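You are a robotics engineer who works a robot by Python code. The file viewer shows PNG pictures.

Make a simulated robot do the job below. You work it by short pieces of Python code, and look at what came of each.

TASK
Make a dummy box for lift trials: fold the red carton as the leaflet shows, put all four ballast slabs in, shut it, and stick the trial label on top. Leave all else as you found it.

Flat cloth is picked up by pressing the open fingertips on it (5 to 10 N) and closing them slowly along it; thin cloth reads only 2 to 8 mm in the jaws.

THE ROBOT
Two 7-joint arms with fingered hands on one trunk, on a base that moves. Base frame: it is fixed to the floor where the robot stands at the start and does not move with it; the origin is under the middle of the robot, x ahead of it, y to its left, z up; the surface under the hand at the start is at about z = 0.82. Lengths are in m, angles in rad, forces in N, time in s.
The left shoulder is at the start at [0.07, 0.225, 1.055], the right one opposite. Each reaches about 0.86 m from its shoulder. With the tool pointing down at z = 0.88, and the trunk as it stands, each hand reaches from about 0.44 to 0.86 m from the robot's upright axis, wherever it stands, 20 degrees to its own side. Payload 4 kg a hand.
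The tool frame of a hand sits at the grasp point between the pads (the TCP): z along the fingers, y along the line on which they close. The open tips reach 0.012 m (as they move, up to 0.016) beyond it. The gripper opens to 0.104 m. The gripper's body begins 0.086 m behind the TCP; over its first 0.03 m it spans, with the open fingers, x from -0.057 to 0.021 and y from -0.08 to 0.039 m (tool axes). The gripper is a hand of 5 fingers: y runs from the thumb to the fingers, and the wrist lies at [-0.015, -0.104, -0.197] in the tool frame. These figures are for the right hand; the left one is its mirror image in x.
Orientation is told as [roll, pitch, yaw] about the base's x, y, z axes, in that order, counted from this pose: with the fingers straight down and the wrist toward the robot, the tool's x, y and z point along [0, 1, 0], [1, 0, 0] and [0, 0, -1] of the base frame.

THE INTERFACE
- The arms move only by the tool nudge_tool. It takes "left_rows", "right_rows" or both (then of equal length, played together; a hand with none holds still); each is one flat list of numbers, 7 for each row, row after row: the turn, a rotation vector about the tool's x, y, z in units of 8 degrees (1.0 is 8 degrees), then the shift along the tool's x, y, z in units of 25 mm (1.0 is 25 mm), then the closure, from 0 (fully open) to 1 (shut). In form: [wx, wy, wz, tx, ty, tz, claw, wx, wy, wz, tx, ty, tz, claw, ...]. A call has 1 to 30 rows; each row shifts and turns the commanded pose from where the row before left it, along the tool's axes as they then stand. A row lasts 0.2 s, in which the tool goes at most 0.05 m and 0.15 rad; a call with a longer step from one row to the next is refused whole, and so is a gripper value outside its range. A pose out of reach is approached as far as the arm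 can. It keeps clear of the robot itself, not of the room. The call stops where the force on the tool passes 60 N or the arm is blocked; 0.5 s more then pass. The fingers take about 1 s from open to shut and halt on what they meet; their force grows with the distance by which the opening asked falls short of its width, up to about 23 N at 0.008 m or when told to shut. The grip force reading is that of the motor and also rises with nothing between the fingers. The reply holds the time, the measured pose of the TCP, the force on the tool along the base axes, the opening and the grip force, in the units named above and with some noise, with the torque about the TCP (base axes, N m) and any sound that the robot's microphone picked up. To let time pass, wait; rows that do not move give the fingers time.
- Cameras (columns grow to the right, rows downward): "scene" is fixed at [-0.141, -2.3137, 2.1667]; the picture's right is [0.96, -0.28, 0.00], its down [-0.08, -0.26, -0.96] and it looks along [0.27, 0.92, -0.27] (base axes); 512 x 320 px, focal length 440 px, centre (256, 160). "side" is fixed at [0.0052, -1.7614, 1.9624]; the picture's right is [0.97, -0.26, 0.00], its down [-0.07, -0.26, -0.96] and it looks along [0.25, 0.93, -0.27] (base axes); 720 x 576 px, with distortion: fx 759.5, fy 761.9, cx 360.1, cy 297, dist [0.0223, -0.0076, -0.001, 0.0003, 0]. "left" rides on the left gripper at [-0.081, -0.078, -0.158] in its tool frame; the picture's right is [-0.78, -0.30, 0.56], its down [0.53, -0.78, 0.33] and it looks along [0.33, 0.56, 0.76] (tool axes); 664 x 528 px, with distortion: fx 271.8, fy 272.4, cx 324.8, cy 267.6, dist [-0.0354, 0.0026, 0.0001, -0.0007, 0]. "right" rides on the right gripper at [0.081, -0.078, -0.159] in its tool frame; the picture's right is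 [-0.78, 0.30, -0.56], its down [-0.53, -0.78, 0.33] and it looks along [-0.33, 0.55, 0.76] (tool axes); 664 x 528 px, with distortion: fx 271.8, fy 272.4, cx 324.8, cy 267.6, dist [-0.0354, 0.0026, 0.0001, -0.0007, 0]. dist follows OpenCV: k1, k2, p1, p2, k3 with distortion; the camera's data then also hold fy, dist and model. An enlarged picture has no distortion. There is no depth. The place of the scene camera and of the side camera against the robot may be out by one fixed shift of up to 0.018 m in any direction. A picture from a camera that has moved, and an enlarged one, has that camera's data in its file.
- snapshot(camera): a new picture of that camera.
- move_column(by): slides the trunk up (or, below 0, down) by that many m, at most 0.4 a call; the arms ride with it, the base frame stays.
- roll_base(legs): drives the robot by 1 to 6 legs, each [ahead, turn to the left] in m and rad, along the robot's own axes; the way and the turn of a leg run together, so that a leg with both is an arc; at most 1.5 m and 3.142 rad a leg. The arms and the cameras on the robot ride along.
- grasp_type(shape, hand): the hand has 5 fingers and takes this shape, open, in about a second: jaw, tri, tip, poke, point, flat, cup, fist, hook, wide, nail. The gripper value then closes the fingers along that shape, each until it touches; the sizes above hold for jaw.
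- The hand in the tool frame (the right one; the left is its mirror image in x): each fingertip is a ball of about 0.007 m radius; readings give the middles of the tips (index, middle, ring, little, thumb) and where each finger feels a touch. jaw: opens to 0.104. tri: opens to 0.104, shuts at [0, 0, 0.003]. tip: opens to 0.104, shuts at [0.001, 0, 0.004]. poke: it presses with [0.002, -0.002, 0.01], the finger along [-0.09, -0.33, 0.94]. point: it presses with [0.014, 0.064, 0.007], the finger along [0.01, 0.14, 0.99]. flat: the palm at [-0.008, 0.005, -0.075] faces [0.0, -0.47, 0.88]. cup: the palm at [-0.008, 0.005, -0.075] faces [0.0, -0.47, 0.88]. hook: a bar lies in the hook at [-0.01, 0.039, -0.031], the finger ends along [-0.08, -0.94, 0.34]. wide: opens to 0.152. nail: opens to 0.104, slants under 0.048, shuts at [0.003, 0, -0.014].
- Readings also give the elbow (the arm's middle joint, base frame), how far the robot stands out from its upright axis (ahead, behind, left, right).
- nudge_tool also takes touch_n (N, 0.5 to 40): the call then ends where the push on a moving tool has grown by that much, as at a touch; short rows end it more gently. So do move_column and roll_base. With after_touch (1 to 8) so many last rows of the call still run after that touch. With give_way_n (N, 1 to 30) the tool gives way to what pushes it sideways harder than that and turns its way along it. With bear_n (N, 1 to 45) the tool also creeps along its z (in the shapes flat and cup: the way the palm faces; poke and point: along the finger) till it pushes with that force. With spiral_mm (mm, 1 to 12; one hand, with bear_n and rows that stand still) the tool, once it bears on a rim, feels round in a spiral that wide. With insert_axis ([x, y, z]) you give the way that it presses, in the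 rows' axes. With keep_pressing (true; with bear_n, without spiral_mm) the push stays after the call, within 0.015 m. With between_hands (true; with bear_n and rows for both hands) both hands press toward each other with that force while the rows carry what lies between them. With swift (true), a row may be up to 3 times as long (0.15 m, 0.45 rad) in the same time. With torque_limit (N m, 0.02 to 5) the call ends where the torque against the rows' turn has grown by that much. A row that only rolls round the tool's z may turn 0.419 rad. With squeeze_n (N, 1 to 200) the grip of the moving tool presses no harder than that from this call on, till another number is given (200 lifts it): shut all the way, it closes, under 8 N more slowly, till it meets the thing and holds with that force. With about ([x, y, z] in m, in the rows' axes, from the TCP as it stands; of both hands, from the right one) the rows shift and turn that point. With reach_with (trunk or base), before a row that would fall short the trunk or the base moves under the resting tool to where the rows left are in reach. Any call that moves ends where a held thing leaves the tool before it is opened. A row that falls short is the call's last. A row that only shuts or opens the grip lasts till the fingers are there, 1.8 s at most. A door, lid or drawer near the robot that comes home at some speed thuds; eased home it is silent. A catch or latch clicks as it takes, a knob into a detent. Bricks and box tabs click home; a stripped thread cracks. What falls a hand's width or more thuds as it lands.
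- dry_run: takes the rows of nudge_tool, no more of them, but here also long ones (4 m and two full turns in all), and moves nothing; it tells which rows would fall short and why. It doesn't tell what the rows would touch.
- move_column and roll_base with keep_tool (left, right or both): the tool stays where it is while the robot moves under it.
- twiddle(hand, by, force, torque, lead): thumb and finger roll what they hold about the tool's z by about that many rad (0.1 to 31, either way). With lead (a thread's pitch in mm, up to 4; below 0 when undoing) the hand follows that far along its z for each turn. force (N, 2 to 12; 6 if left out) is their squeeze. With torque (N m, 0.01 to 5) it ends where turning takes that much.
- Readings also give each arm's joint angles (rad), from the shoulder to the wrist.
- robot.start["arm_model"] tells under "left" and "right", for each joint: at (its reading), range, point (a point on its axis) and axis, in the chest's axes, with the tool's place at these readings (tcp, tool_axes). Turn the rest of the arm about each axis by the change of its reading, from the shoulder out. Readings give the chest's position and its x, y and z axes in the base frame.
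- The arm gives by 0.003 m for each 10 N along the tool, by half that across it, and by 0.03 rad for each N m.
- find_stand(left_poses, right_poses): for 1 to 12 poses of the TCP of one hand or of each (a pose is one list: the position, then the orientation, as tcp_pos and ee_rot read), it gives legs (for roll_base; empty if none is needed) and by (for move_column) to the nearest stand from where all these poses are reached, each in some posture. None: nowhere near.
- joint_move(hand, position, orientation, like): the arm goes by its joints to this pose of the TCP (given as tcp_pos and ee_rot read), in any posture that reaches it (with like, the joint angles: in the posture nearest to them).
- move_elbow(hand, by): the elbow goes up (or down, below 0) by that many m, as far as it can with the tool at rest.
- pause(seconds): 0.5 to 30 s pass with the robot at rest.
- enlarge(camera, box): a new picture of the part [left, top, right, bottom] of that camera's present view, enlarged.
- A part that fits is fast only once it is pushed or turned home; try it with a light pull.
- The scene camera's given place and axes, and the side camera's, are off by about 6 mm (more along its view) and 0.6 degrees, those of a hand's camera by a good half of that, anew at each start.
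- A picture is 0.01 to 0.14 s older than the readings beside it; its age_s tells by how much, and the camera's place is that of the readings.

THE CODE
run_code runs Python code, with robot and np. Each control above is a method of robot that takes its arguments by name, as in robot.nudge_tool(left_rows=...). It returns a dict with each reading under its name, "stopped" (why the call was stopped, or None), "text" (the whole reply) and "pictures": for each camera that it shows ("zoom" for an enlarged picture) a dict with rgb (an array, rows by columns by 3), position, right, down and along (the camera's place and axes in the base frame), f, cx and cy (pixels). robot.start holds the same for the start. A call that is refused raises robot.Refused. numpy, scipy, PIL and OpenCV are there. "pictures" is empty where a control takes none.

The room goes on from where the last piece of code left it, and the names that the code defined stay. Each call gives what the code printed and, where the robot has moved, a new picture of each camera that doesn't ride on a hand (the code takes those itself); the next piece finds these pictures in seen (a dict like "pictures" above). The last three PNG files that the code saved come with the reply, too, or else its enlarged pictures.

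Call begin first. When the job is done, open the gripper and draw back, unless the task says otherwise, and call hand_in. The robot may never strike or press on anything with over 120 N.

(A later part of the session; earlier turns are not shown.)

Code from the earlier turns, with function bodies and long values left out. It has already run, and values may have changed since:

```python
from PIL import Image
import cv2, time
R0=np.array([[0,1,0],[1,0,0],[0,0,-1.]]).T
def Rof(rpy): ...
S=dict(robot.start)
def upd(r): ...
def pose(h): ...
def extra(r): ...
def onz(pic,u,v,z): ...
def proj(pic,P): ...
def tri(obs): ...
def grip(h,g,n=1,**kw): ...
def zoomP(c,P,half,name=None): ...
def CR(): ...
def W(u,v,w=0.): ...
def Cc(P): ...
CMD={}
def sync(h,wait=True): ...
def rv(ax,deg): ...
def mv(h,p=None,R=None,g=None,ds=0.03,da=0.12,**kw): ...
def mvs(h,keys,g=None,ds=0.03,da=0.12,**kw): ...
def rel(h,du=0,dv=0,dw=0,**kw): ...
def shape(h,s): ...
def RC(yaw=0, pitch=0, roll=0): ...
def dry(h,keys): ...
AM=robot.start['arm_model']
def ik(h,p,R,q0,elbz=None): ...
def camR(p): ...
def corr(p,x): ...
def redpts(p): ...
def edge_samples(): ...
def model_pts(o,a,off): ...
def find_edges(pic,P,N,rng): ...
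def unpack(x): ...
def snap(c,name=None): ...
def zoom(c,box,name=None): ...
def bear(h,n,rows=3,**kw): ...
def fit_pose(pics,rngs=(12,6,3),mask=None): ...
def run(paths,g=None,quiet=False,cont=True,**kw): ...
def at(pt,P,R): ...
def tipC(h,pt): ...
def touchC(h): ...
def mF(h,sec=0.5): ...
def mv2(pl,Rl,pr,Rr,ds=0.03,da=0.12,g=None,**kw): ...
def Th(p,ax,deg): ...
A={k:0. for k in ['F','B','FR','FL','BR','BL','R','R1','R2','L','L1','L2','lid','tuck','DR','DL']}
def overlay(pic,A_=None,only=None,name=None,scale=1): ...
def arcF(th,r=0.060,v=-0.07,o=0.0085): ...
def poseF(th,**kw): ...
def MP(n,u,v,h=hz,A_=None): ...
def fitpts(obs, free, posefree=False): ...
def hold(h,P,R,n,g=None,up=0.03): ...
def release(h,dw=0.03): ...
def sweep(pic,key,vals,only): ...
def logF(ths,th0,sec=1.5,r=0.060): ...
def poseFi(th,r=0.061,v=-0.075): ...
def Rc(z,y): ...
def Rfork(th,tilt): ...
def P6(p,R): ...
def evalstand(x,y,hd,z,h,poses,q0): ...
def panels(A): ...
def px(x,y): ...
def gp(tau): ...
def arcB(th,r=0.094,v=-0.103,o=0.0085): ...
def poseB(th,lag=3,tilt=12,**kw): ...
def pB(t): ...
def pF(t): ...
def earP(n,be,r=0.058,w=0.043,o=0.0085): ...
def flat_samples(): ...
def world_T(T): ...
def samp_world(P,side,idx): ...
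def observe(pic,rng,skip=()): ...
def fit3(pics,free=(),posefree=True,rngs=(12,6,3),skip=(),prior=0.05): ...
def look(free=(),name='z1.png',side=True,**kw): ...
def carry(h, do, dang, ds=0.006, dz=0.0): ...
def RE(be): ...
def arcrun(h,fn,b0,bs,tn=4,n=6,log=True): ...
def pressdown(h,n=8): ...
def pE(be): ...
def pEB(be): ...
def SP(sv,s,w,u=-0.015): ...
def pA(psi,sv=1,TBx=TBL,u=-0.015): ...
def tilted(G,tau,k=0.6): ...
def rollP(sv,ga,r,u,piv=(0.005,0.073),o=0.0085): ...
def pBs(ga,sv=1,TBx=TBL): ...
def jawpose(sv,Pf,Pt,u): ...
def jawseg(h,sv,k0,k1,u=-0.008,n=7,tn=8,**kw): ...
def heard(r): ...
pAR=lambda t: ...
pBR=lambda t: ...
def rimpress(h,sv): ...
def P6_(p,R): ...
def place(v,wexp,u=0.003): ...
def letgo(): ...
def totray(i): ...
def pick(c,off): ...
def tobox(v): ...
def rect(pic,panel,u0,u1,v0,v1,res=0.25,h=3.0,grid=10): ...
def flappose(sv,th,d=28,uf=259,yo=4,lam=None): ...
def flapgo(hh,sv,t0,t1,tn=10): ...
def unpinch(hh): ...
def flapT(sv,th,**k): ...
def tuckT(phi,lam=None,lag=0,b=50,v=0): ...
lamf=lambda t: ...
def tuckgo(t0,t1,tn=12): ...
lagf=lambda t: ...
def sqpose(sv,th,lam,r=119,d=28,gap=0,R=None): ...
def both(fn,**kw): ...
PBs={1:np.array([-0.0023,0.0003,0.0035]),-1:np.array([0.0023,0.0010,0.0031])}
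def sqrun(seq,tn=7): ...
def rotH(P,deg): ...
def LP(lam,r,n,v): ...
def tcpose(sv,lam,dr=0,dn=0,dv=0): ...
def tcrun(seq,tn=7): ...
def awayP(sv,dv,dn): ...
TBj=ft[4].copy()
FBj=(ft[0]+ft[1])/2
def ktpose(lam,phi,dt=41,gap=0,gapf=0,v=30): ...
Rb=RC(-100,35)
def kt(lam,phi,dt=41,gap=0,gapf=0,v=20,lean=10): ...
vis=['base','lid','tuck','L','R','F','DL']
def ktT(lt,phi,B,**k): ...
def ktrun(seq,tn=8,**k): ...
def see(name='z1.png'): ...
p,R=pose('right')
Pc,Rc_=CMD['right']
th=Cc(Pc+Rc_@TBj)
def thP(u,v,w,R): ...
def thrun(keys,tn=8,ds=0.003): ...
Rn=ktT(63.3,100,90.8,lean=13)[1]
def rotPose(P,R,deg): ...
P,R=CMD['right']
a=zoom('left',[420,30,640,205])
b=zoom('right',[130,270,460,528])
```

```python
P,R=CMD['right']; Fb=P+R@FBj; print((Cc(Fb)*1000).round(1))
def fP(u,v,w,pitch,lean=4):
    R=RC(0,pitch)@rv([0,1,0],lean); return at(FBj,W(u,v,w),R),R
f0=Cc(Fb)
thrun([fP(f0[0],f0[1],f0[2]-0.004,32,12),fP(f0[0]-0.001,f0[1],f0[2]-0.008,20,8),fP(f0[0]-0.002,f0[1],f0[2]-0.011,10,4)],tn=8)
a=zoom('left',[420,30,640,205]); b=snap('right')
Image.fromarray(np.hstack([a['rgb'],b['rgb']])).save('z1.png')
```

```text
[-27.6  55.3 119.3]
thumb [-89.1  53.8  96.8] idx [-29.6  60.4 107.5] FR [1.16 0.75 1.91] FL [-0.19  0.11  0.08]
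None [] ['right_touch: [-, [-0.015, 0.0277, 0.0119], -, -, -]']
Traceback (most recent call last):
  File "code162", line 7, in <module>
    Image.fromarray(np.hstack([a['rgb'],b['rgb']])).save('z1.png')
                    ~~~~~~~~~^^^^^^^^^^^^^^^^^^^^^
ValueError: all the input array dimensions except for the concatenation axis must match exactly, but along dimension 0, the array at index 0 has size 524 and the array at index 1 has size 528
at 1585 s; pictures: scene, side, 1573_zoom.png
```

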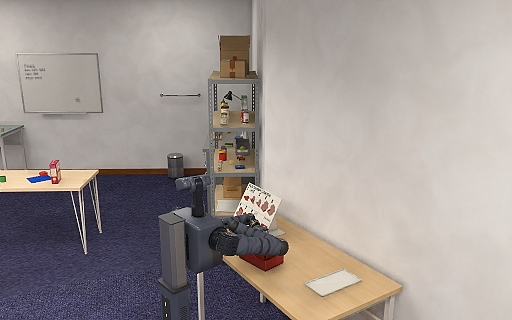

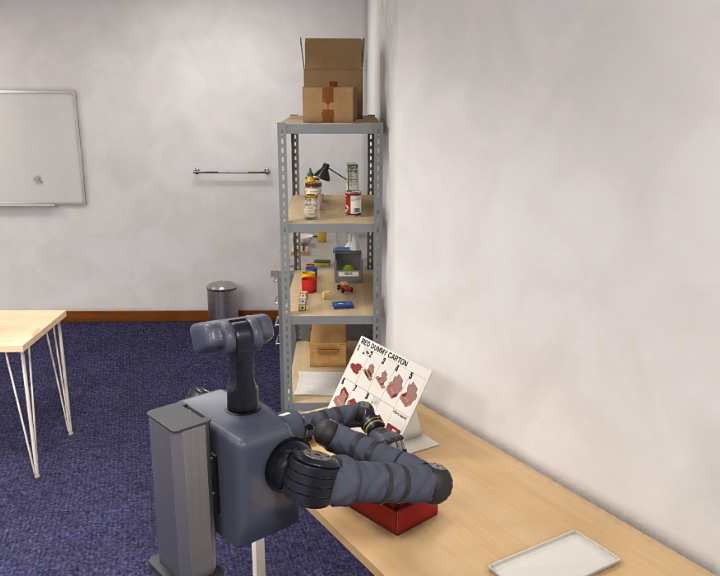

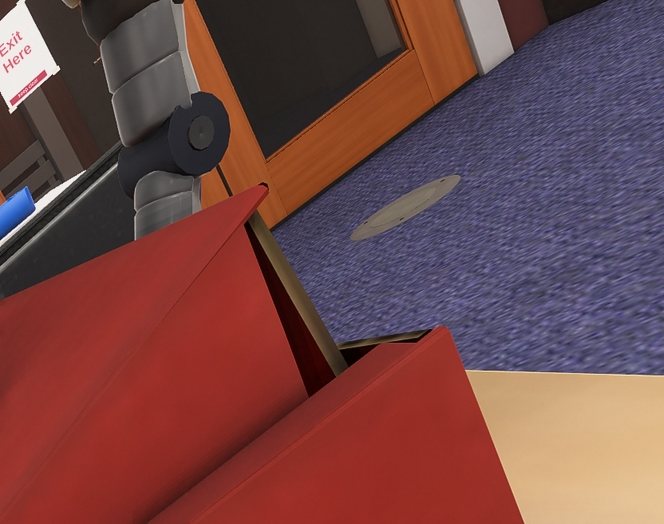

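```python
thrun([fP(-0.040,0.05,0.106,2,2),fP(-0.047,0.045,0.095,0,0),fP(-0.048,0.045,0.083,0,0)],tn=6,ds=0.002)
pl=snap('left'); pr=snap('right'); Image.fromarray(np.hstack([pl['rgb'],pr['rgb']])).save('z1.png')
```

```text
thumb [-108.1   45.3   83. ] idx [-47.3  52.4  82.8] FR [-0.31  0.02  1.67] FL [ 0.52 -0.25 -0.02]
None [] ['left_touch: [[-0.0072, 0.0118, -0.0162], -, -, -, -]', 'right_touch: [[0.0092, 0.0316, 0.0123], [-0.0069, 0.0295, 0.0114], -, -, -]']
at 1590 s; pictures: scene, side, z1.png
```

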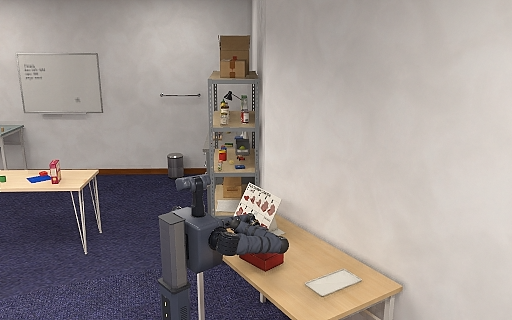

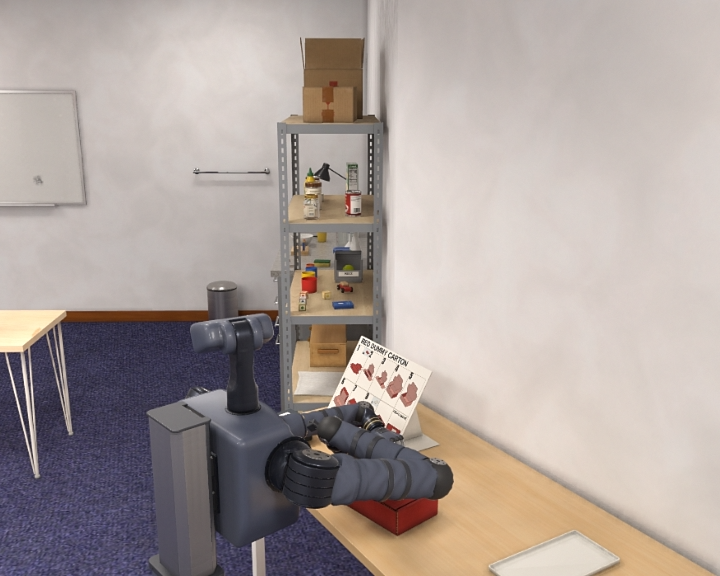

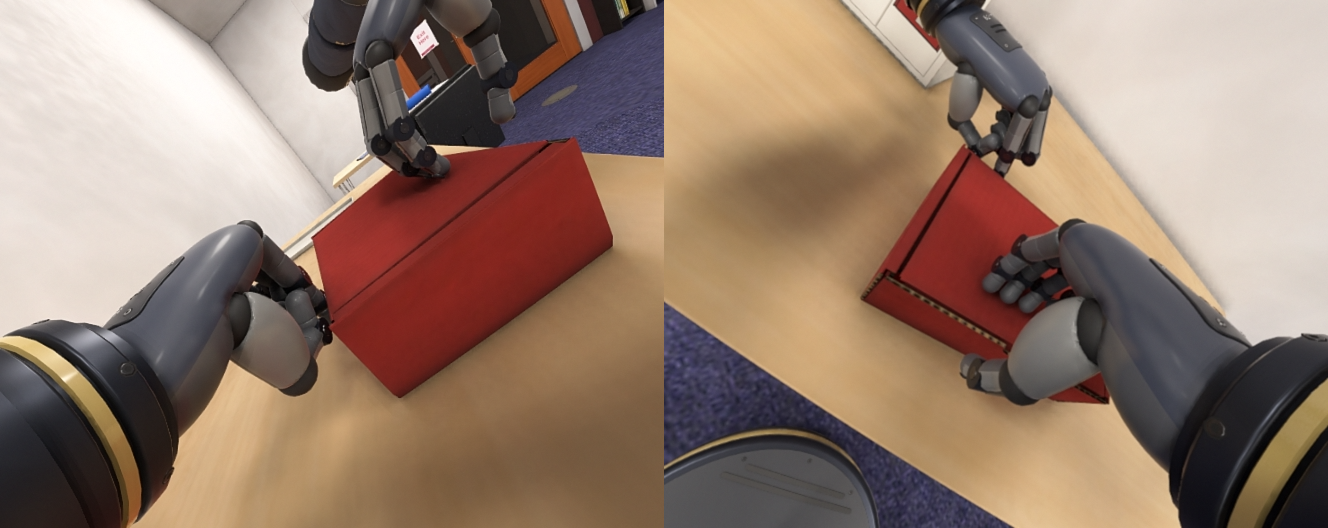

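```python
rel('left',du=0.012,quiet=True)
mvs('left',[(at(PBs[1],W(0.10,0.13,0.10),Rb),Rb),(at(PBs[1],W(0.03,0.20,0.11),RC(-90,45)),RC(-90,45))],quiet=True)
r=thrun([fP(-0.048,0.045,0.072,0,0)],tn=4,ds=0.001)
upd(robot.pause(seconds=3)); print(S['right_mean force'])
pl=snap('left'); pr=snap('right'); Image.fromarray(np.hstack([pl['rgb'],pr['rgb']])).save('z1.png')
```

```text
thumb [-108.4   47.1   77. ] idx [-46.5  54.   76.5] FR [-0.07 -0.56  1.64] FL [ 0.04 -0.39  0.06]
stopped in row 9 (right hand): the force on the tool changed by as much as was asked; the commanded pose now lies on the row's line, as far along as the tool got [] ['right_touch: [[0.0084, 0.0318, 0.0113], -, -, -, -]']
[0.22, -0.36, 1.45]
at 1598 s; pictures: scene, side, z1.png
```

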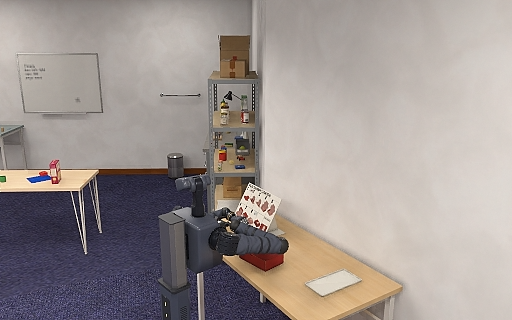

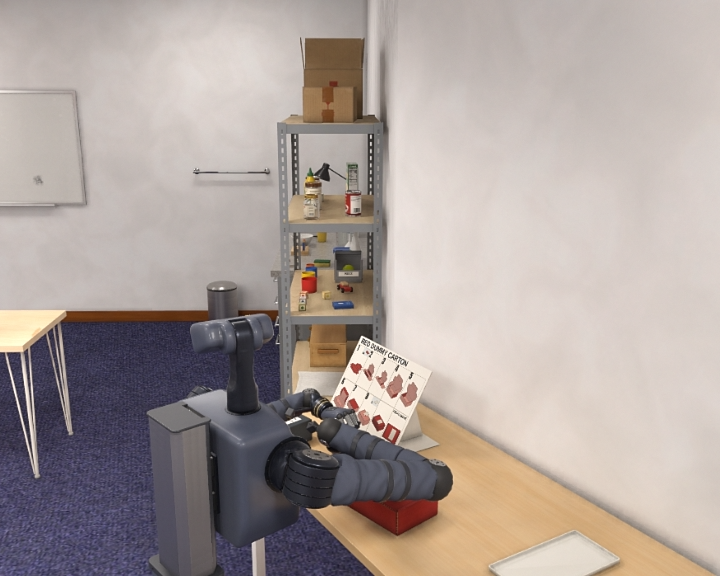

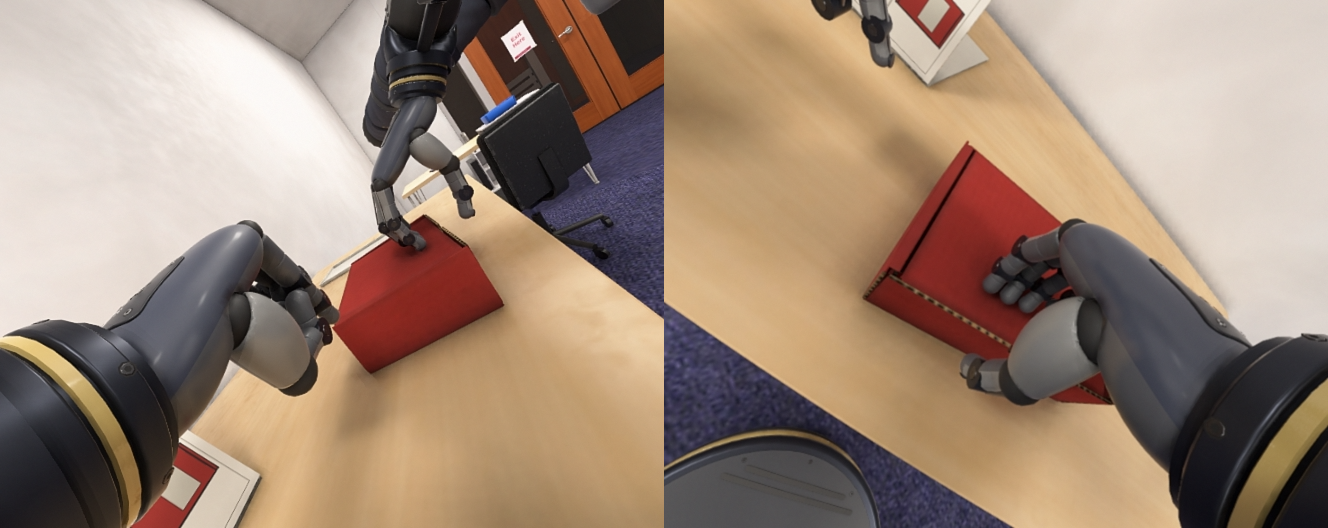

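```python
r=bear('right',8,rows=25); print(heard(r))
p,R=pose('right'); print((Cc(p+R@np.array(S['right_fingertips'][0]))*1000).round(1))
for k in range(5):
    rel('right',dw=0.003,quiet=True); F=mF('right'); p,R=pose('right'); print((Cc(p+R@np.array(S['right_fingertips'][0]))*1000).round(1),F)
rel('right',dw=0.04,ds=0.01,quiet=True); upd(robot.pause(seconds=3))
pl=snap('left'); pr=snap('right'); Image.fromarray(np.hstack([pl['rgb'],pr['rgb']])).save('z1.png')
a=zoomP('left',W(-0.01,0.05,0.06),75); b=zoomP('right',W(-0.05,0.06,0.06),75); Image.fromarray(np.hstack([a['rgb'][:520],b['rgb'][:520]])).save('z2.png')
```

```text
right C [-78.7  46.5  79.3] err [-0.6  1.5  2.4] aerr 0.5 F [1.1 0.8 5.3] w 0.0475 gf 0.0
    left_mean force: [-0.04, 0.12, 0.06] | right_mean force: [-0.14, -0.82, 7.66] | right_touch: [[0.0102, 0.032, 0.0106], [-0.0084, 0.0307, 0.0116], -, -, -] | right joints allow a turn about the tool's z of: [1.222, -4.538]
[]
[-47.5  53.   76.3]
[-49.5  51.8  75.8] [0.8  0.24 2.61]
[-47.6  52.8  78.3] [-0.16  0.11 -0.04]
[-46.8  52.4  81.6] [0.34 0.19 0.13]
[-46.3  52.9  84.6] [ 0.14  0.28 -0.05]
[-46.9  52.9  88.2] [ 0.    0.07 -0.44]
at 1613 s; pictures: scene, side, z1.png, z2.png
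```

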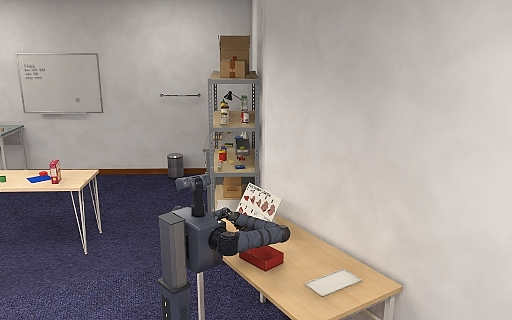

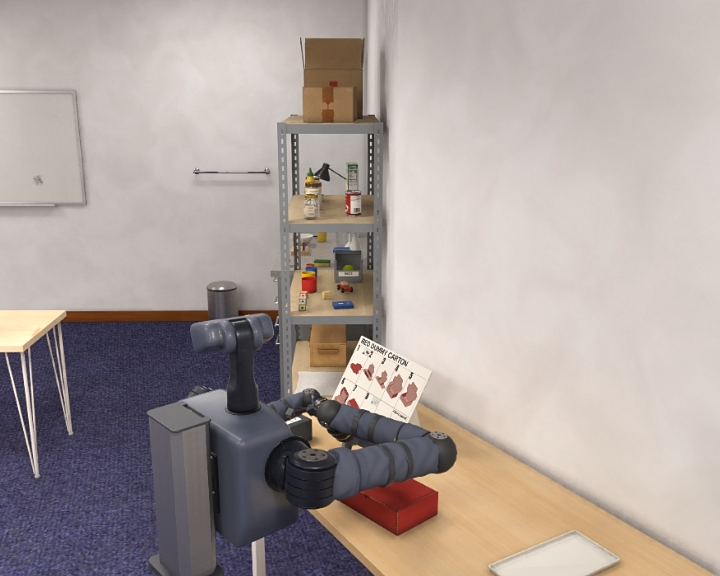

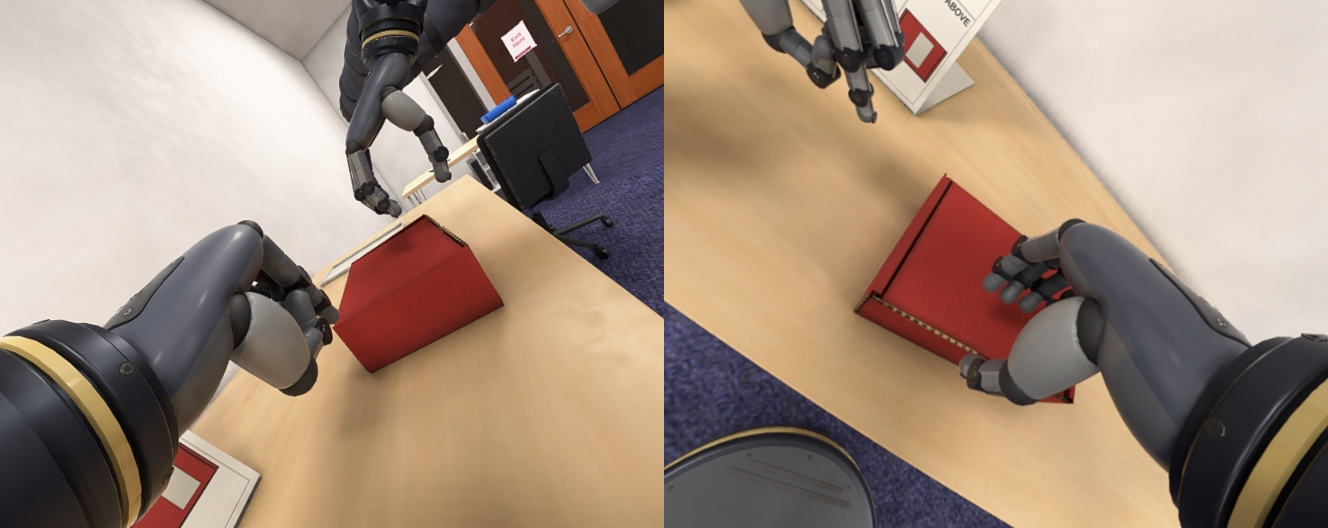

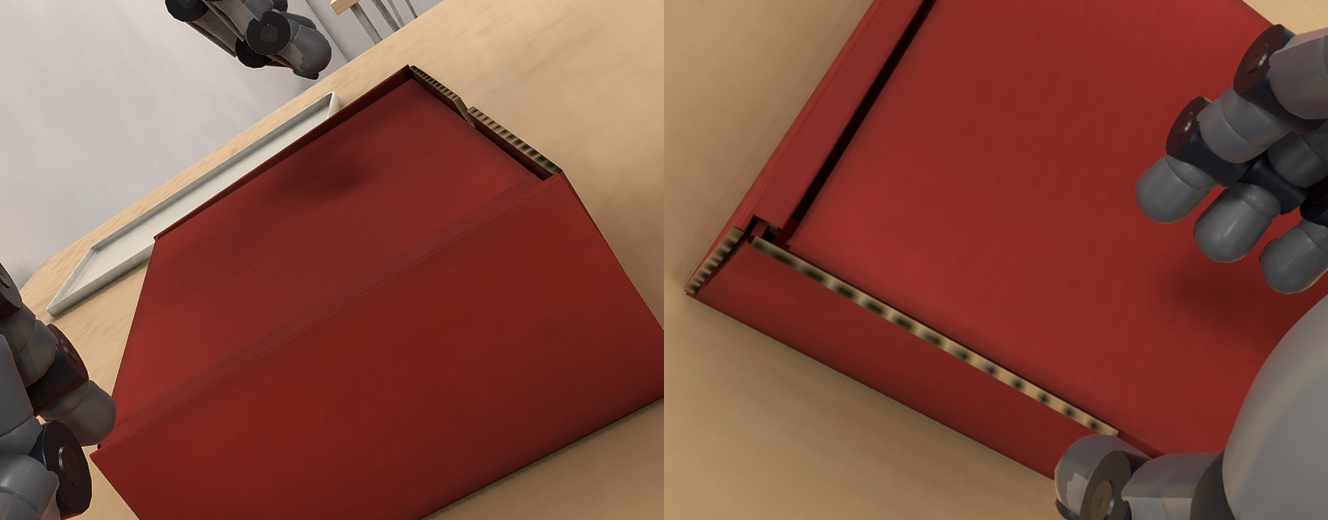

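```python
A.update(B=90,lid=91.5,tuck=88,DL=88,DR=88)
mvs('right',[(W(-0.06,-0.05,0.17),RC(10)),(W(-0.04,-0.20,0.18),RC(45))],quiet=True)
mv('left',W(0.0,0.22,0.2),RC(-50,10),quiet=True)
shape('left','jaw'); grip('left',0.6)
pics=[snap('left'),snap('right')]; Image.fromarray(np.hstack([overlay(p,only=vis) for p in pics])).save('z2.png')
Rv=Rof([0,0,np.radians(16)])
mv('left',np.array([0.42,0.62,1.02]),Rv); upd(robot.pause(seconds=0.5))
La=snap('left','l.png'); Laz=zoomP('left',np.array([0.40,0.54,0.88]),110,'z1.png'); print(S['left_joint angles'])
```

```text
left C [119.2 593.1 198.1] err [ 3.6 -1.  -1.9] aerr 0.4 F [0.3 0.2 0.3] w 0.0421 gf 0.0
[1.244, 1.038, -0.653, 0.866, 1.318, -1.353, -0.506]
at 1624 s; pictures: scene, side, z2.png, l.png, z1.png
```

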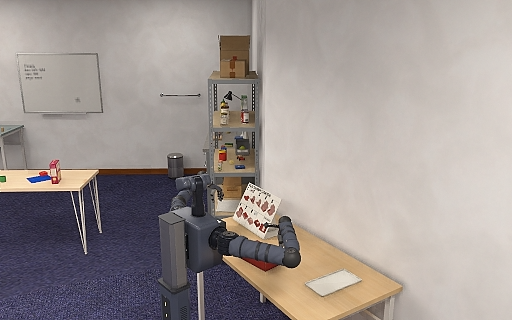

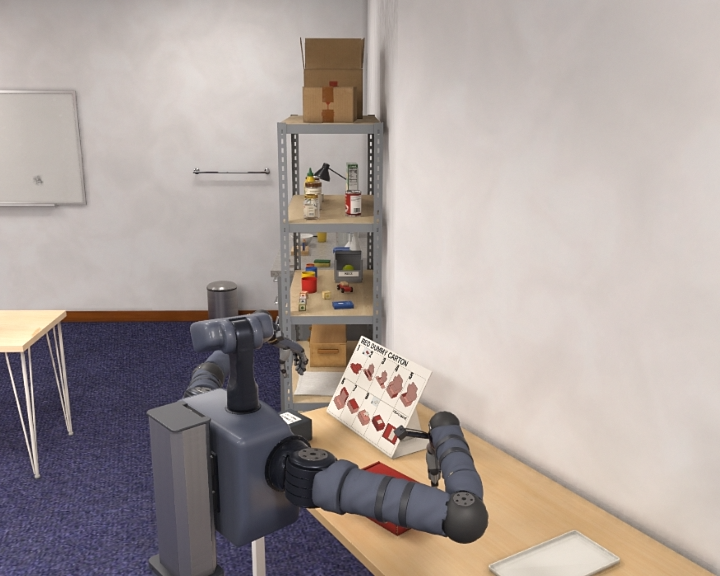

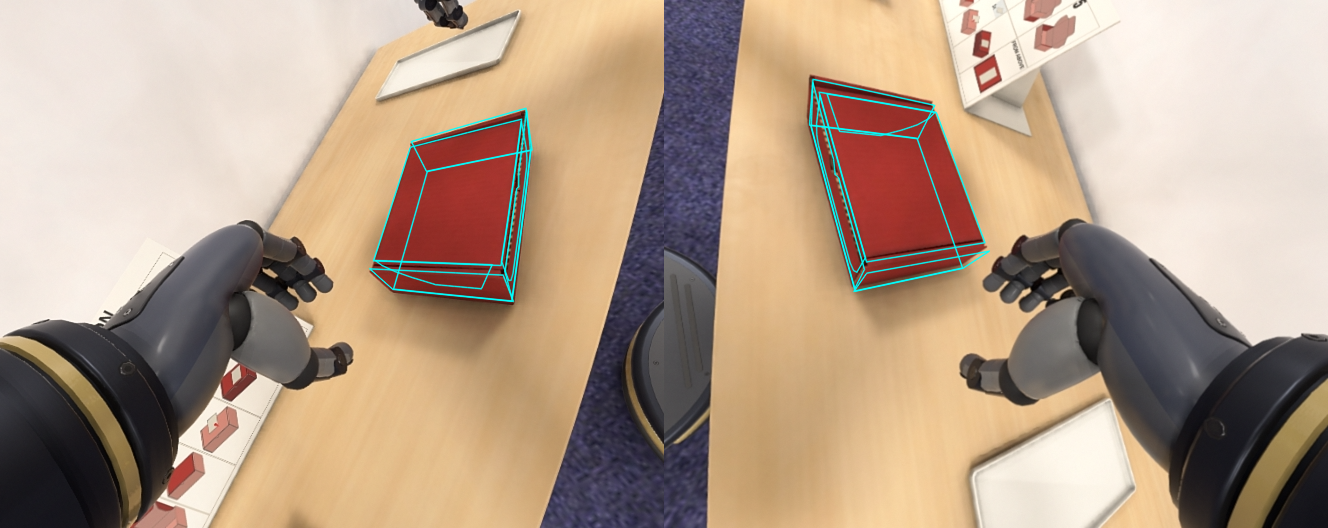

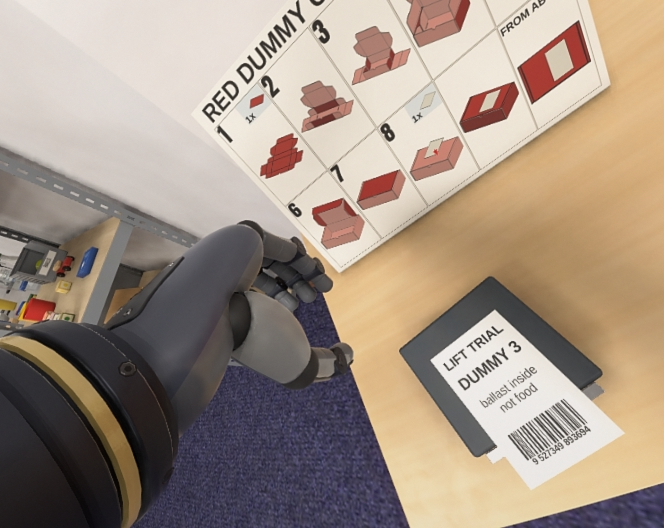

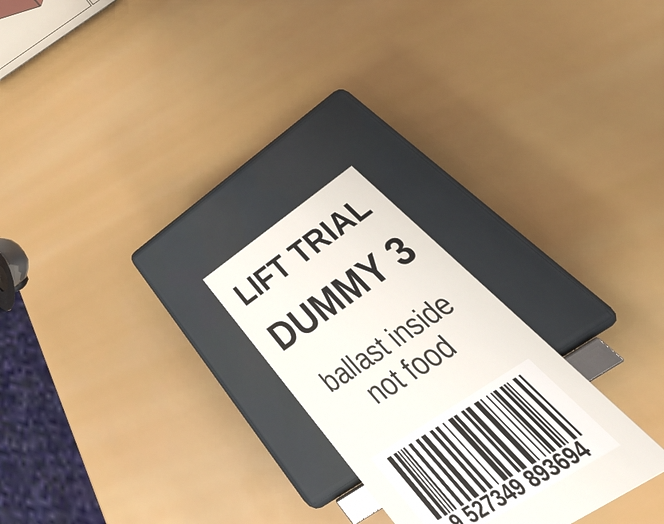

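```python
Laz2=zoom('left',[390,270,650,500],'z1.png')
LFz=zoom('left',[440,0,620,140],'z2.png')
Rv2=Rof([0,0,np.radians(16+70)])@rv([1,0,0],0)
Rv2=rv([0,0,1],16+75)@rv([0,1,0],-35)@R0
P2=np.array([0.30,0.44,0.93])
dry('left',[(np.array([0.36,0.50,1.02]),Rof([0,0,np.radians(50)])),(P2,Rv2)])
print(P2+Rv2@[-0.081,-0.078,-0.158],P2+Rv2@[0.015,-0.104,-0.197])
```

```text
every row is in reach
left fingertips at the last pose, as now bent (base frame): [[0.308, 0.466, 0.942], [0.291, 0.467, 0.942], [0.275, 0.464, 0.946], [0.259, 0.459, 0.957], [0.302, 0.42, 0.911]]
[0.3837 0.2869 1.0147] [0.2885 0.2416 1.0317]
at 1624 s; pictures: scene, side, z1.png, z2.png
```

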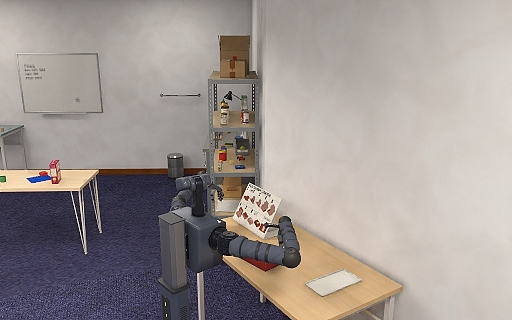

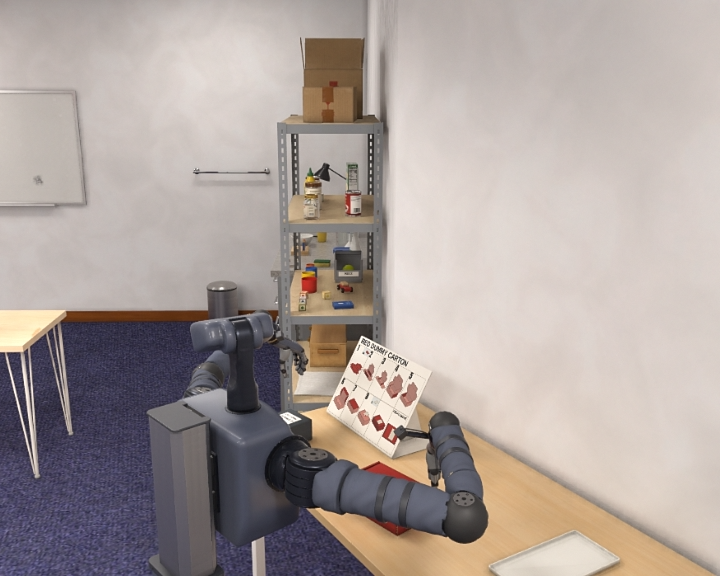

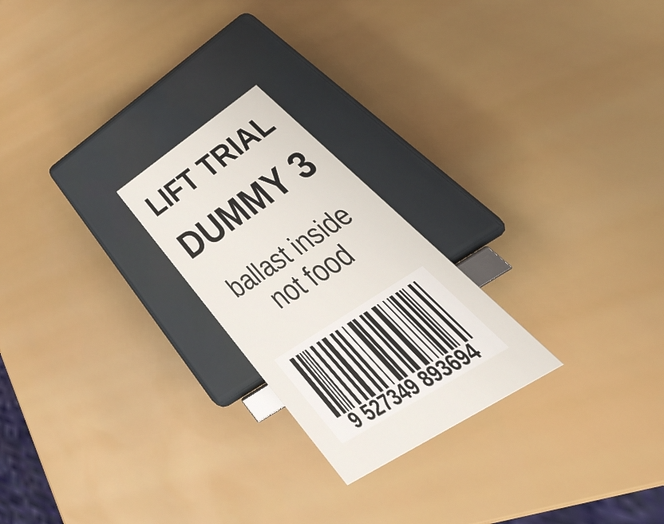

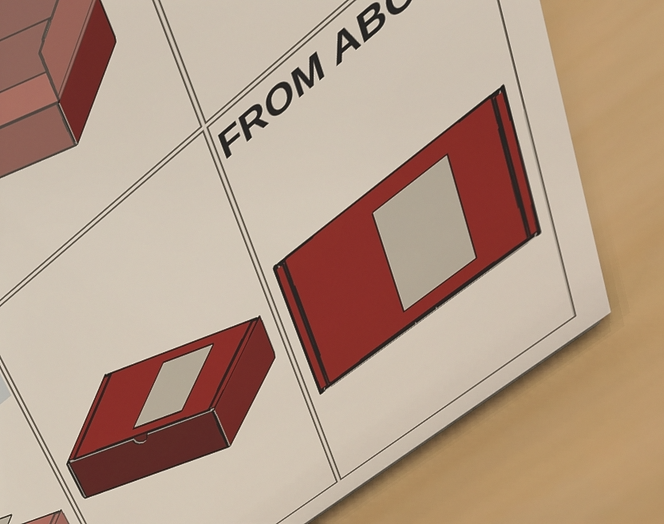

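```python
Hm=cv2.getPerspectiveTransform(np.float32([[274,267],[504,85],[541,234],[321,394]]),np.float32([[78,117.5],[78,-117.5],[-78,-117.5],[-78,117.5]]))
print(cv2.perspectiveTransform(np.float32([[[372,213],[447,154],[476,258],[404,311]]]),Hm).round(1))
mvs('left',[(np.array([0.36,0.50,1.02]),Rof([0,0,np.radians(50)])),(P2,Rv2)]); upd(robot.pause(seconds=0.5))
Lb=snap('left','l.png'); Lbz=zoomP('left',np.array([0.40,0.54,0.87]),70,'z1.png')
```

```text
[[[ 57.5  18.5]
  [ 57.7 -57.7]
  [-55.7 -57.6]
  [-55.8  17.9]]]
left C [-71.8 488.4 110.1] err [0.7 1.1 0.1] aerr 0.3 F [-0.1  0.6  0. ] w 0.0421 gf 0.1
at 1628 s; pictures: scene, side, l.png, z1.png
```

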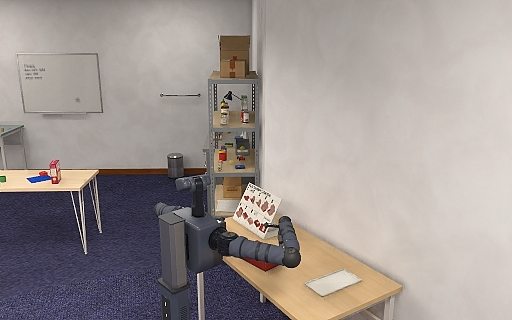

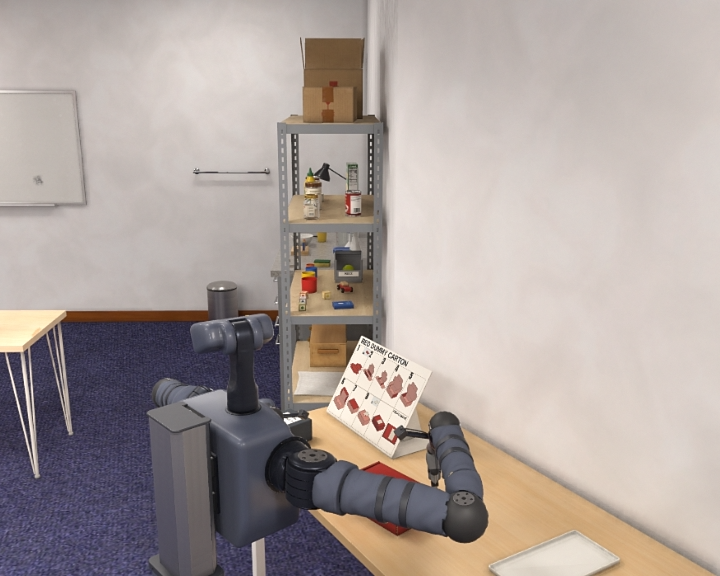

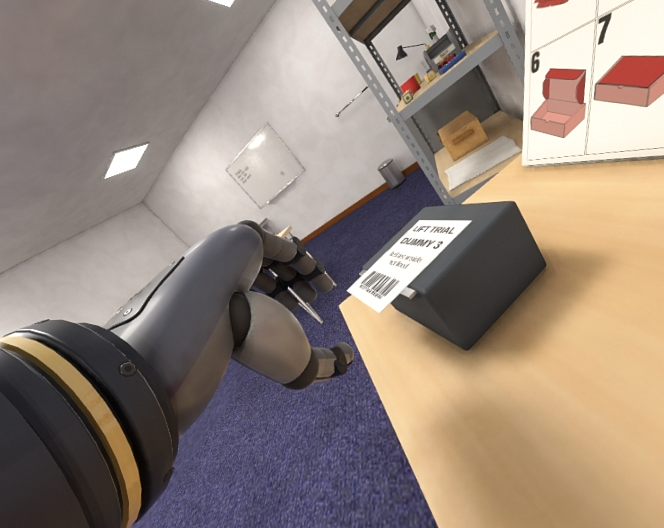

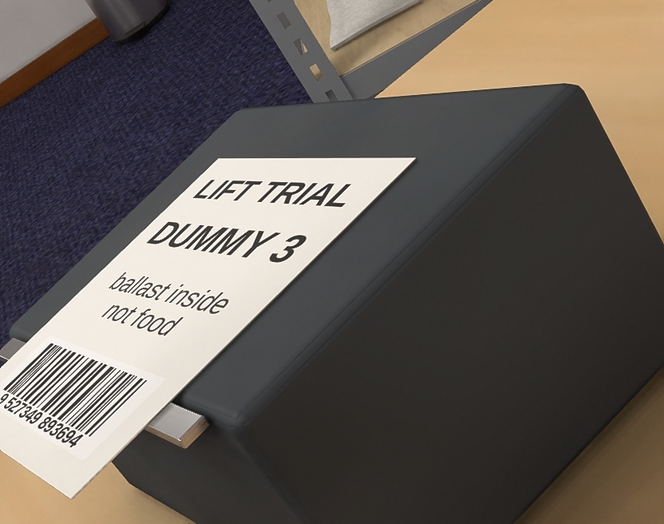

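```python
Hm2=cv2.getPerspectiveTransform(np.float32([[425,262],[558,260],[599,359],[471,351]]),np.float32([[78,117.5],[78,-117.5],[-78,-117.5],[-78,117.5]]))
print(cv2.perspectiveTransform(np.float32([[[483,275],[526,275],[557,344],[517,342]]]),Hm2).round(1))
FLc=tri([(Laz2,116,192),(Lbz,217,159)]); FRc=tri([(Laz2,257,85),(Lbz,416,158)]); NRc=tri([(Laz2,563,364),(Lbz,72,498)]); NLc=tri([(Laz2,348,485),(Lb,346,291)])
for c in (FLc,FRc,NRc,NLc): print(c[0].round(4),np.round(c[1],4))
print('plate',tri([(Laz2,512,269),(Lbz,181,441)]),tri([(Laz2,489,246),(Lbz,205,417)]))
print('disp',tri([(Laz2,505,229),(Lbz,237,424)]),tri([(Laz2,246,14),(Lbz,578,86)]))
print(onz(Lb,467,349,0.82))
for z in (0.882,0.885,0.888):
    c=np.array([onz(Laz2,*q,z) for q in [(116,192),(257,85),(563,364),(348,485)]]); print(z,c[:,:2].round(4).tolist(),[round(np.linalg.norm(c[i]-c[(i+1)%4]),4) for i in range(4)])
```

```text
[[[ 56.3  20.3]
  [ 56.1 -55. ]
  [-55.9 -55.7]
  [-56.1  16.4]]]
[0.394  0.5846 0.8964] [0.0011 0.0011]
[0.4287 0.5165 0.8965] [0.0009 0.0009]
[0.3273 0.4648 0.8963] [0.0009 0.0009]
[0.2922 0.5321 0.8963] [0.0013 0.0013]
plate (array([0.354 , 0.4655, 0.8949]), [0.000706386315849635, 0.0007063863158497457]) (array([0.3609, 0.4683, 0.8953]), [0.0009799633137142834, 0.0009799633137143452])
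disp (array([0.3659, 0.4621, 0.8941]), [0.0007030572083255954, 0.0007030572083255467]) (array([0.4615, 0.5108, 0.8937]), [0.0006483534236493365, 0.0006483534236492894])
[0.3655 0.4655 0.82  ]
0.882 [[0.3964, 0.588], [0.4327, 0.5164], [0.3262, 0.4624], [0.2898, 0.5332]] [np.float64(0.0803), np.float64(0.1195), np.float64(0.0796), np.float64(0.1199)]
0.885 [[0.3961, 0.5873], [0.4321, 0.5164], [0.3266, 0.463], [0.2906, 0.533]] [np.float64(0.0795), np.float64(0.1183), np.float64(0.0788), np.float64(0.1187)]
0.888 [[0.3958, 0.5866], [0.4315, 0.5164], [0.327, 0.4635], [0.2914, 0.5329]] [np.float64(0.0787), np.float64(0.1171), np.float64(0.078), np.float64(0.1175)]
at 1628 s; pictures: none, as the robot has not moved
```

```python
LN=(NRc[0]+NLc[0])/2; LFm=(FLc[0]+FRc[0])/2; la=(LFm-LN); la[2]=0; la/=np.linalg.norm(la); lhd=np.degrees(np.arctan2(la[1],la[0])); print(LN,LFm,lhd)
def RL(hd,pitch): return rv([0,0,1],hd)@rv([0,1,0],-pitch)@R0
Pp=LN+la*0.011
poses=[P6_(Pp-la*0.05,RL(lhd,75)),P6_(Pp,RL(lhd,75)),P6_(Pp+[0,0,0.08],RL(lhd,65)),P6_(W(-0.04,-0.02,0.17),RC(0,60)),P6_(W(-0.04,-0.02,0.12),RC(0,62)),P6_(W(-0.047,-0.02,0.085),RC(0,55)),P6_(W(-0.1,-0.02,0.09),RC(0,55))]
print(robot.find_stand(left_poses=poses)['text'], S['robot x, y, heading'])
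for st in [(0.128,-0.177,26,1.16),(0.04,-0.22,26,1.16),(0.0,-0.15,20,1.16),(0.0,-0.15,20,1.09)]:
    print(st)
    old=S['chest position'],S['chest axes']; S['chest position']=[st[0],st[1],st[3]];S['chest axes']=rv([0,0,1],st[2]).T.tolist()
    q=S['left_joint angles']
    for p in poses:
        q,e,el=ik('left',np.array(p[:3]),Rof(p[3:]),q); print('  ',q.round(2),round(e,3),el.round(2))
    S['chest position'],S['chest axes']=old
print(S['left_joint angles'],AM['left']['range'])
```

```text
[0.3097 0.4985 0.8963] [0.4114 0.5506 0.8964] 27.147196185095183
legs: []
by: 0.0 [0.1287, -0.1785, 0.453]
(0.128, -0.177, 26, 1.16)
   [-0.25  1.53 -0.9   1.66 -1.57 -1.53  3.  ] 0.001 [-0.05  0.35  1.13]
   [ 0.1   1.46 -1.1   1.59 -1.57 -1.38  3.  ] 0.001 [-0.04  0.36  1.11]
   [ 0.64  1.77 -1.49  1.88 -1.47 -1.07  3.  ] 0.0 [-0.08  0.34  1.2 ]
   [ 0.79  0.23 -1.55  2.16 -0.93 -1.79  1.27] 0.0 [0.27 0.21 0.93]
   [ 0.73  0.26 -1.64  2.05 -1.03 -1.75  1.42] 0.0 [0.26 0.21 0.92]
   [ 0.68  0.26 -1.62  2.04 -0.95 -1.74  1.43] 0.0 [0.25 0.21 0.91]
   [ 0.62  0.23 -1.7   2.13 -1.07 -1.86  1.36] 0.0 [0.24 0.19 0.89]
(0.04, -0.22, 26, 1.16)
   [ 0.34  1.38 -1.22  1.5  -1.57 -1.26  3.  ] 0.002 [-0.11  0.32  1.09]
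   [ 0.5   1.29 -1.27  1.39 -1.57 -1.16  3.  ] 0.003 [-0.08  0.32  1.07]
   [ 0.58  1.55 -1.19  1.67 -1.44 -0.83  2.96] 0.0 [-0.12  0.32  1.14]
   [ 0.85  0.26 -1.39  1.94 -0.79 -1.53  1.37] 0.0 [0.2  0.18 0.95]
   [ 0.79  0.27 -1.47  1.83 -0.91 -1.5   1.51] 0.0 [0.18 0.18 0.93]
   [ 0.75  0.27 -1.46  1.83 -0.82 -1.5   1.5 ] 0.0 [0.17 0.17 0.93]
   [ 0.69  0.27 -1.51  1.96 -0.89 -1.61  1.44] 0.0 [0.16 0.17 0.91]
(0.0, -0.15, 20, 1.16)
   [ 0.4   1.45 -1.42  1.72 -1.43 -1.44  2.8 ] 0.0 [-0.1   0.4   1.11]
   [ 0.49  1.36 -1.38  1.6  -1.43 -1.31  2.82] 0.0 [-0.08  0.4   1.09]
   [ 0.56  1.64 -1.28  1.91 -1.22 -1.01  2.71] 0.0 [-0.12  0.4   1.17]
   [ 0.88  0.13 -1.4   1.79 -0.8  -1.63  1.37] 0.0 [0.22 0.19 0.95]
   [ 0.82  0.13 -1.47  1.68 -0.9  -1.6   1.51] 0.0 [0.21 0.19 0.94]
   [ 0.78  0.13 -1.46  1.68 -0.82 -1.59  1.5 ] 0.0 [0.2  0.19 0.93]
   [ 0.72  0.12 -1.51  1.8  -0.89 -1.71  1.44] 0.0 [0.19 0.18 0.91]
(0.0, -0.15, 20, 1.09)
   [ 0.34  1.62 -1.27  1.91 -1.37 -1.37  2.77] 0.0 [-0.12  0.4   1.09]
   [ 0.42  1.52 -1.2   1.79 -1.36 -1.22  2.77] 0.0 [-0.1   0.4   1.06]
   [ 0.48  1.79 -1.08  2.02 -1.1  -0.91  2.69] 0.0 [-0.14  0.39  1.14]
   [ 1.    0.1  -1.33  1.88 -0.68 -1.69  1.25] 0.0 [0.25 0.2  0.91]
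   [ 0.93  0.13 -1.42  1.81 -0.79 -1.66  1.37] 0.0 [0.23 0.2  0.9 ]
   [ 0.88  0.12 -1.4   1.81 -0.72 -1.67  1.37] 0.0 [0.22 0.19 0.88]
   [ 0.84  0.1  -1.46  1.93 -0.78 -1.8   1.3 ] 0.0 [0.22 0.18 0.87]
[0.628, 1.328, -1.037, 2.29, 0.017, -1.983, 1.897] [[-1.15192, 2.96706], [-0.40143, 2.56563], [-2.56563, 2.56563], [0.03491, 2.51327], [-2.86234, 2.86234], [-2.00713, 2.00713], [-3.00197, 3.00197]]
at 1628 s; pictures: scene, side
```

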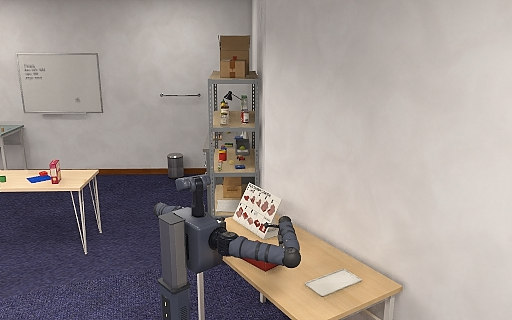

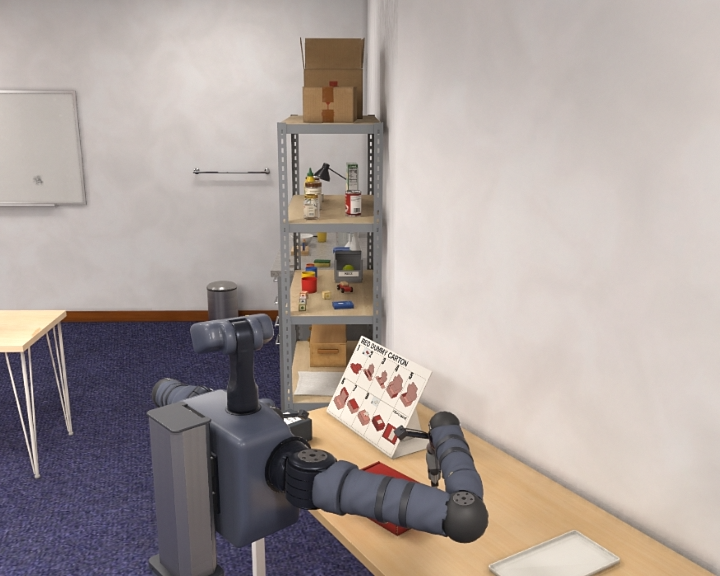

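```python
for st in [(-0.08,-0.12,26,1.16),(-0.10,-0.06,22,1.16),(-0.14,-0.02,22,1.16)]:
    print(st)
    old=S['chest position'],S['chest axes']; S['chest position']=[st[0],st[1],st[3]];S['chest axes']=rv([0,0,1],st[2]).T.tolist()
    q=[0.5,0.7,-1.0,1.8,-0.9,-1.2,1.7]
    for p in poses:
        q,e,el=ik('left',np.array(p[:3]),Rof(p[3:]),q,elbz=0.97); print('  ',q.round(2),round(e,3),el.round(2))
    q,e,el=ik('right',W(0.045,-0.02,0.07),RC(60,15),S['right_joint angles']); print('  R',q.round(2),round(e,3),el.round(2))
    S['chest position'],S['chest axes']=old
```

```text
(-0.08, -0.12, 26, 1.16)
   [ 0.06  0.99 -0.58  1.66 -1.71 -0.86  2.6 ] 0.0 [-0.21  0.37  0.97]
   [ 0.3   0.95 -0.76  1.5  -1.68 -0.85  2.64] 0.0 [-0.16  0.38  0.97]
   [ 0.13  0.96 -0.3   1.81 -1.09 -0.43  2.  ] 0.0 [-0.19  0.37  0.97]
   [ 0.92 -0.19 -1.34  1.31 -0.82 -1.37  1.46] 0.0 [0.15 0.15 0.97]
   [ 0.93 -0.19 -1.49  1.19 -0.83 -1.4   1.66] 0.0 [0.15 0.15 0.97]
   [ 0.93 -0.19 -1.53  1.19 -0.69 -1.41  1.66] 0.0 [0.15 0.15 0.97]
   [ 0.94 -0.17 -1.63  1.37 -0.65 -1.59  1.64] 0.0 [0.15 0.16 0.97]
  R [ 1.19  0.53 -1.09  0.89  1.88 -0.98 -1.01] 0.0 [ 0.4  -0.31  1.06]
(-0.1, -0.06, 22, 1.16)
   [-0.01  0.99 -0.61  1.8  -1.59 -0.98  2.39] 0.0 [-0.21  0.43  0.97]
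   [ 0.22  0.97 -0.78  1.65 -1.54 -0.96  2.43] 0.0 [-0.17  0.44  0.97]
   [ 0.04  0.97 -0.31  1.97 -0.98 -0.61  1.84] 0.0 [-0.2   0.43  0.97]
   [ 0.88 -0.33 -1.25  1.14 -0.93 -1.36  1.45] 0.0 [0.15 0.15 0.97]
   [ 0.89 -0.33 -1.41  1.   -0.91 -1.39  1.65] 0.0 [0.15 0.15 0.97]
   [ 0.89 -0.32 -1.45  1.   -0.77 -1.4   1.66] 0.0 [0.15 0.15 0.97]
   [ 0.91 -0.3  -1.58  1.18 -0.69 -1.59  1.64] 0.0 [0.15 0.16 0.97]
  R [ 1.22  0.47 -1.05  0.72  1.92 -1.1  -1.17] 0.0 [ 0.37 -0.26  1.07]
(-0.14, -0.02, 22, 1.16)
   [ 0.28  0.97 -0.96  1.79 -1.45 -1.11  2.25] 0.0 [-0.2   0.48  0.97]
   [ 0.45  0.91 -1.05  1.64 -1.41 -1.06  2.31] 0.0 [-0.16  0.49  0.97]
   [ 0.29  0.94 -0.6   1.95 -0.92 -0.76  1.76] 0.0 [-0.19  0.48  0.97]
   [ 1.15 -0.4  -1.56  0.92 -0.55 -1.37  1.69] 0.012 [0.15 0.18 1.04]
   [ 1.03 -0.4  -1.57  0.84 -0.71 -1.31  1.78] 0.017 [0.13 0.17 1.01]
   [ 1.01 -0.4  -1.57  0.84 -0.61 -1.3   1.76] 0.017 [0.13 0.17 1.  ]
   [ 0.94 -0.4  -1.57  0.99 -0.66 -1.45  1.69] 0.012 [0.12 0.17 0.99]
  R [ 1.37  0.29 -1.07  0.13  2.03 -1.27 -1.52] 0.002 [ 0.33 -0.16  1.11]
at 1628 s; pictures: none, as the robot has not moved
```

```python
mvs('left',[(np.array([0.30,0.42,1.0]),Rv2),(np.array([0.33,0.40,1.06]),RL(30,20))],quiet=True)
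mv('right',W(-0.06,-0.22,0.23),RC(30),quiet=True)
r=upd(robot.roll_base(legs=[[-0.26,0],[0,1.0],[0.175,0],[0,-1.0]])); print(extra(r),S['robot x, y, heading'])
sync('left'); sync('right'); print(pose('left')[0],pose('right')[0],S['left_joint angles'],S['left_elbow'])
shape('left','tri'); grip('left',0.68)
kl=[(Pp-la*0.09+[0,0,0.06],RL(lhd,55)),(Pp-la*0.05,RL(lhd,75)),(Pp,RL(lhd,75))]
dry('left',kl);
```

```text
[-0.0886, -0.1128, 0.447]
[0.1238 0.4664 1.06  ] [ 0.4176 -0.1214  1.0514] [0.038, 0.874, 0.689, 2.311, 0.99, -1.576, 0.253] [-0.2085, 0.3674, 0.9573]
every row is in reach
left fingertips at the last pose, as now bent (base frame): [[0.332, 0.499, 0.919], [0.324, 0.515, 0.919], [0.258, 0.5, 0.905], [0.248, 0.507, 0.905], [0.316, 0.501, 0.872]]
at 1646 s; pictures: scene, side
```

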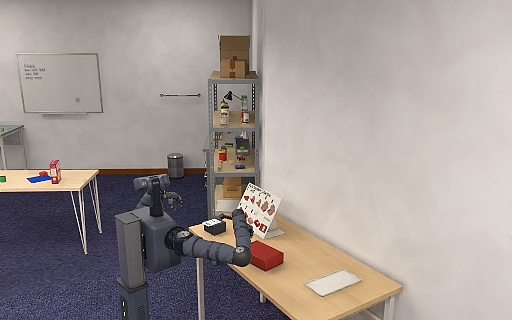

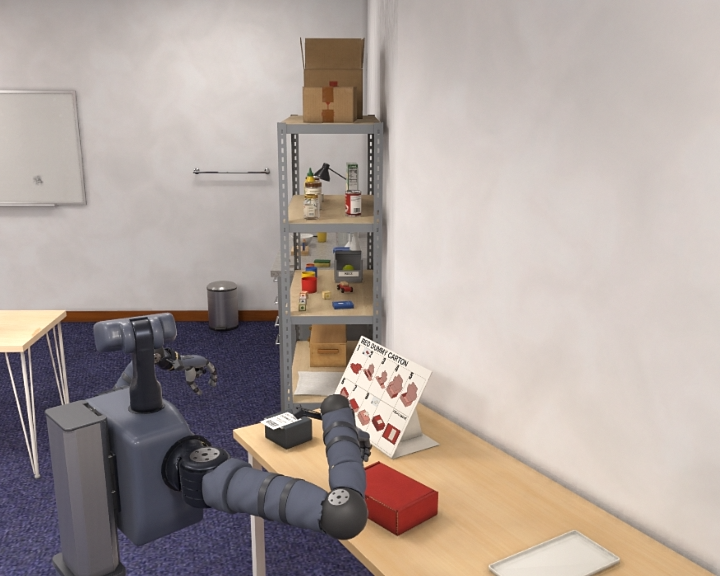

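```python
mvs('right',[(np.array([0.42,0.05,1.03]),RL(80,20)),(np.array([0.36,0.26,0.99]),RL(110,45))],quiet=True); print(S['right_joint angles'])
mvs('left',kl[:2],touch_n=3); upd(robot.pause(seconds=0.5)); print(S['left_joint angles'],S['left_elbow'],pose('left')[0]-CMD['left'][0])
pl=snap('left'); pr=snap('right'); Image.fromarray(np.hstack([pl['rgb'],pr['rgb']])).save('z1.png')
a=zoomP('left',LN,70); b=zoomP('right',LN,50)
def mark(p,pts,col=(0,255,255)):
    im=p['rgb'].copy()
    for P in pts:
        u,v=proj(p,P); cv2.drawMarker(im,(int(round(u)),int(round(v))),col,0,9,1)
    return im[:520]
LC=[FLc[0],FRc[0],NRc[0],NLc[0]]
Image.fromarray(np.hstack([mark(a,LC),mark(b,LC)])).save('z2.png')
```

```text
[1.019, 0.281, -1.035, 1.384, 2.026, -0.672, -1.035]
left C [-79.9 535.1  76.4] err [-3.4  0.3  0.1] aerr 0.1 F [-0.  -0.7 -0.7] w 0.0328 gf 0.1
[-0.14, 0.545, 0.0, 1.682, 0.728, 0.435, -0.201] [-0.2102, 0.2678, 0.8773] [-0.003  -0.001  -0.0003]
at 1659 s; pictures: scene, side, z1.png, z2.png
```

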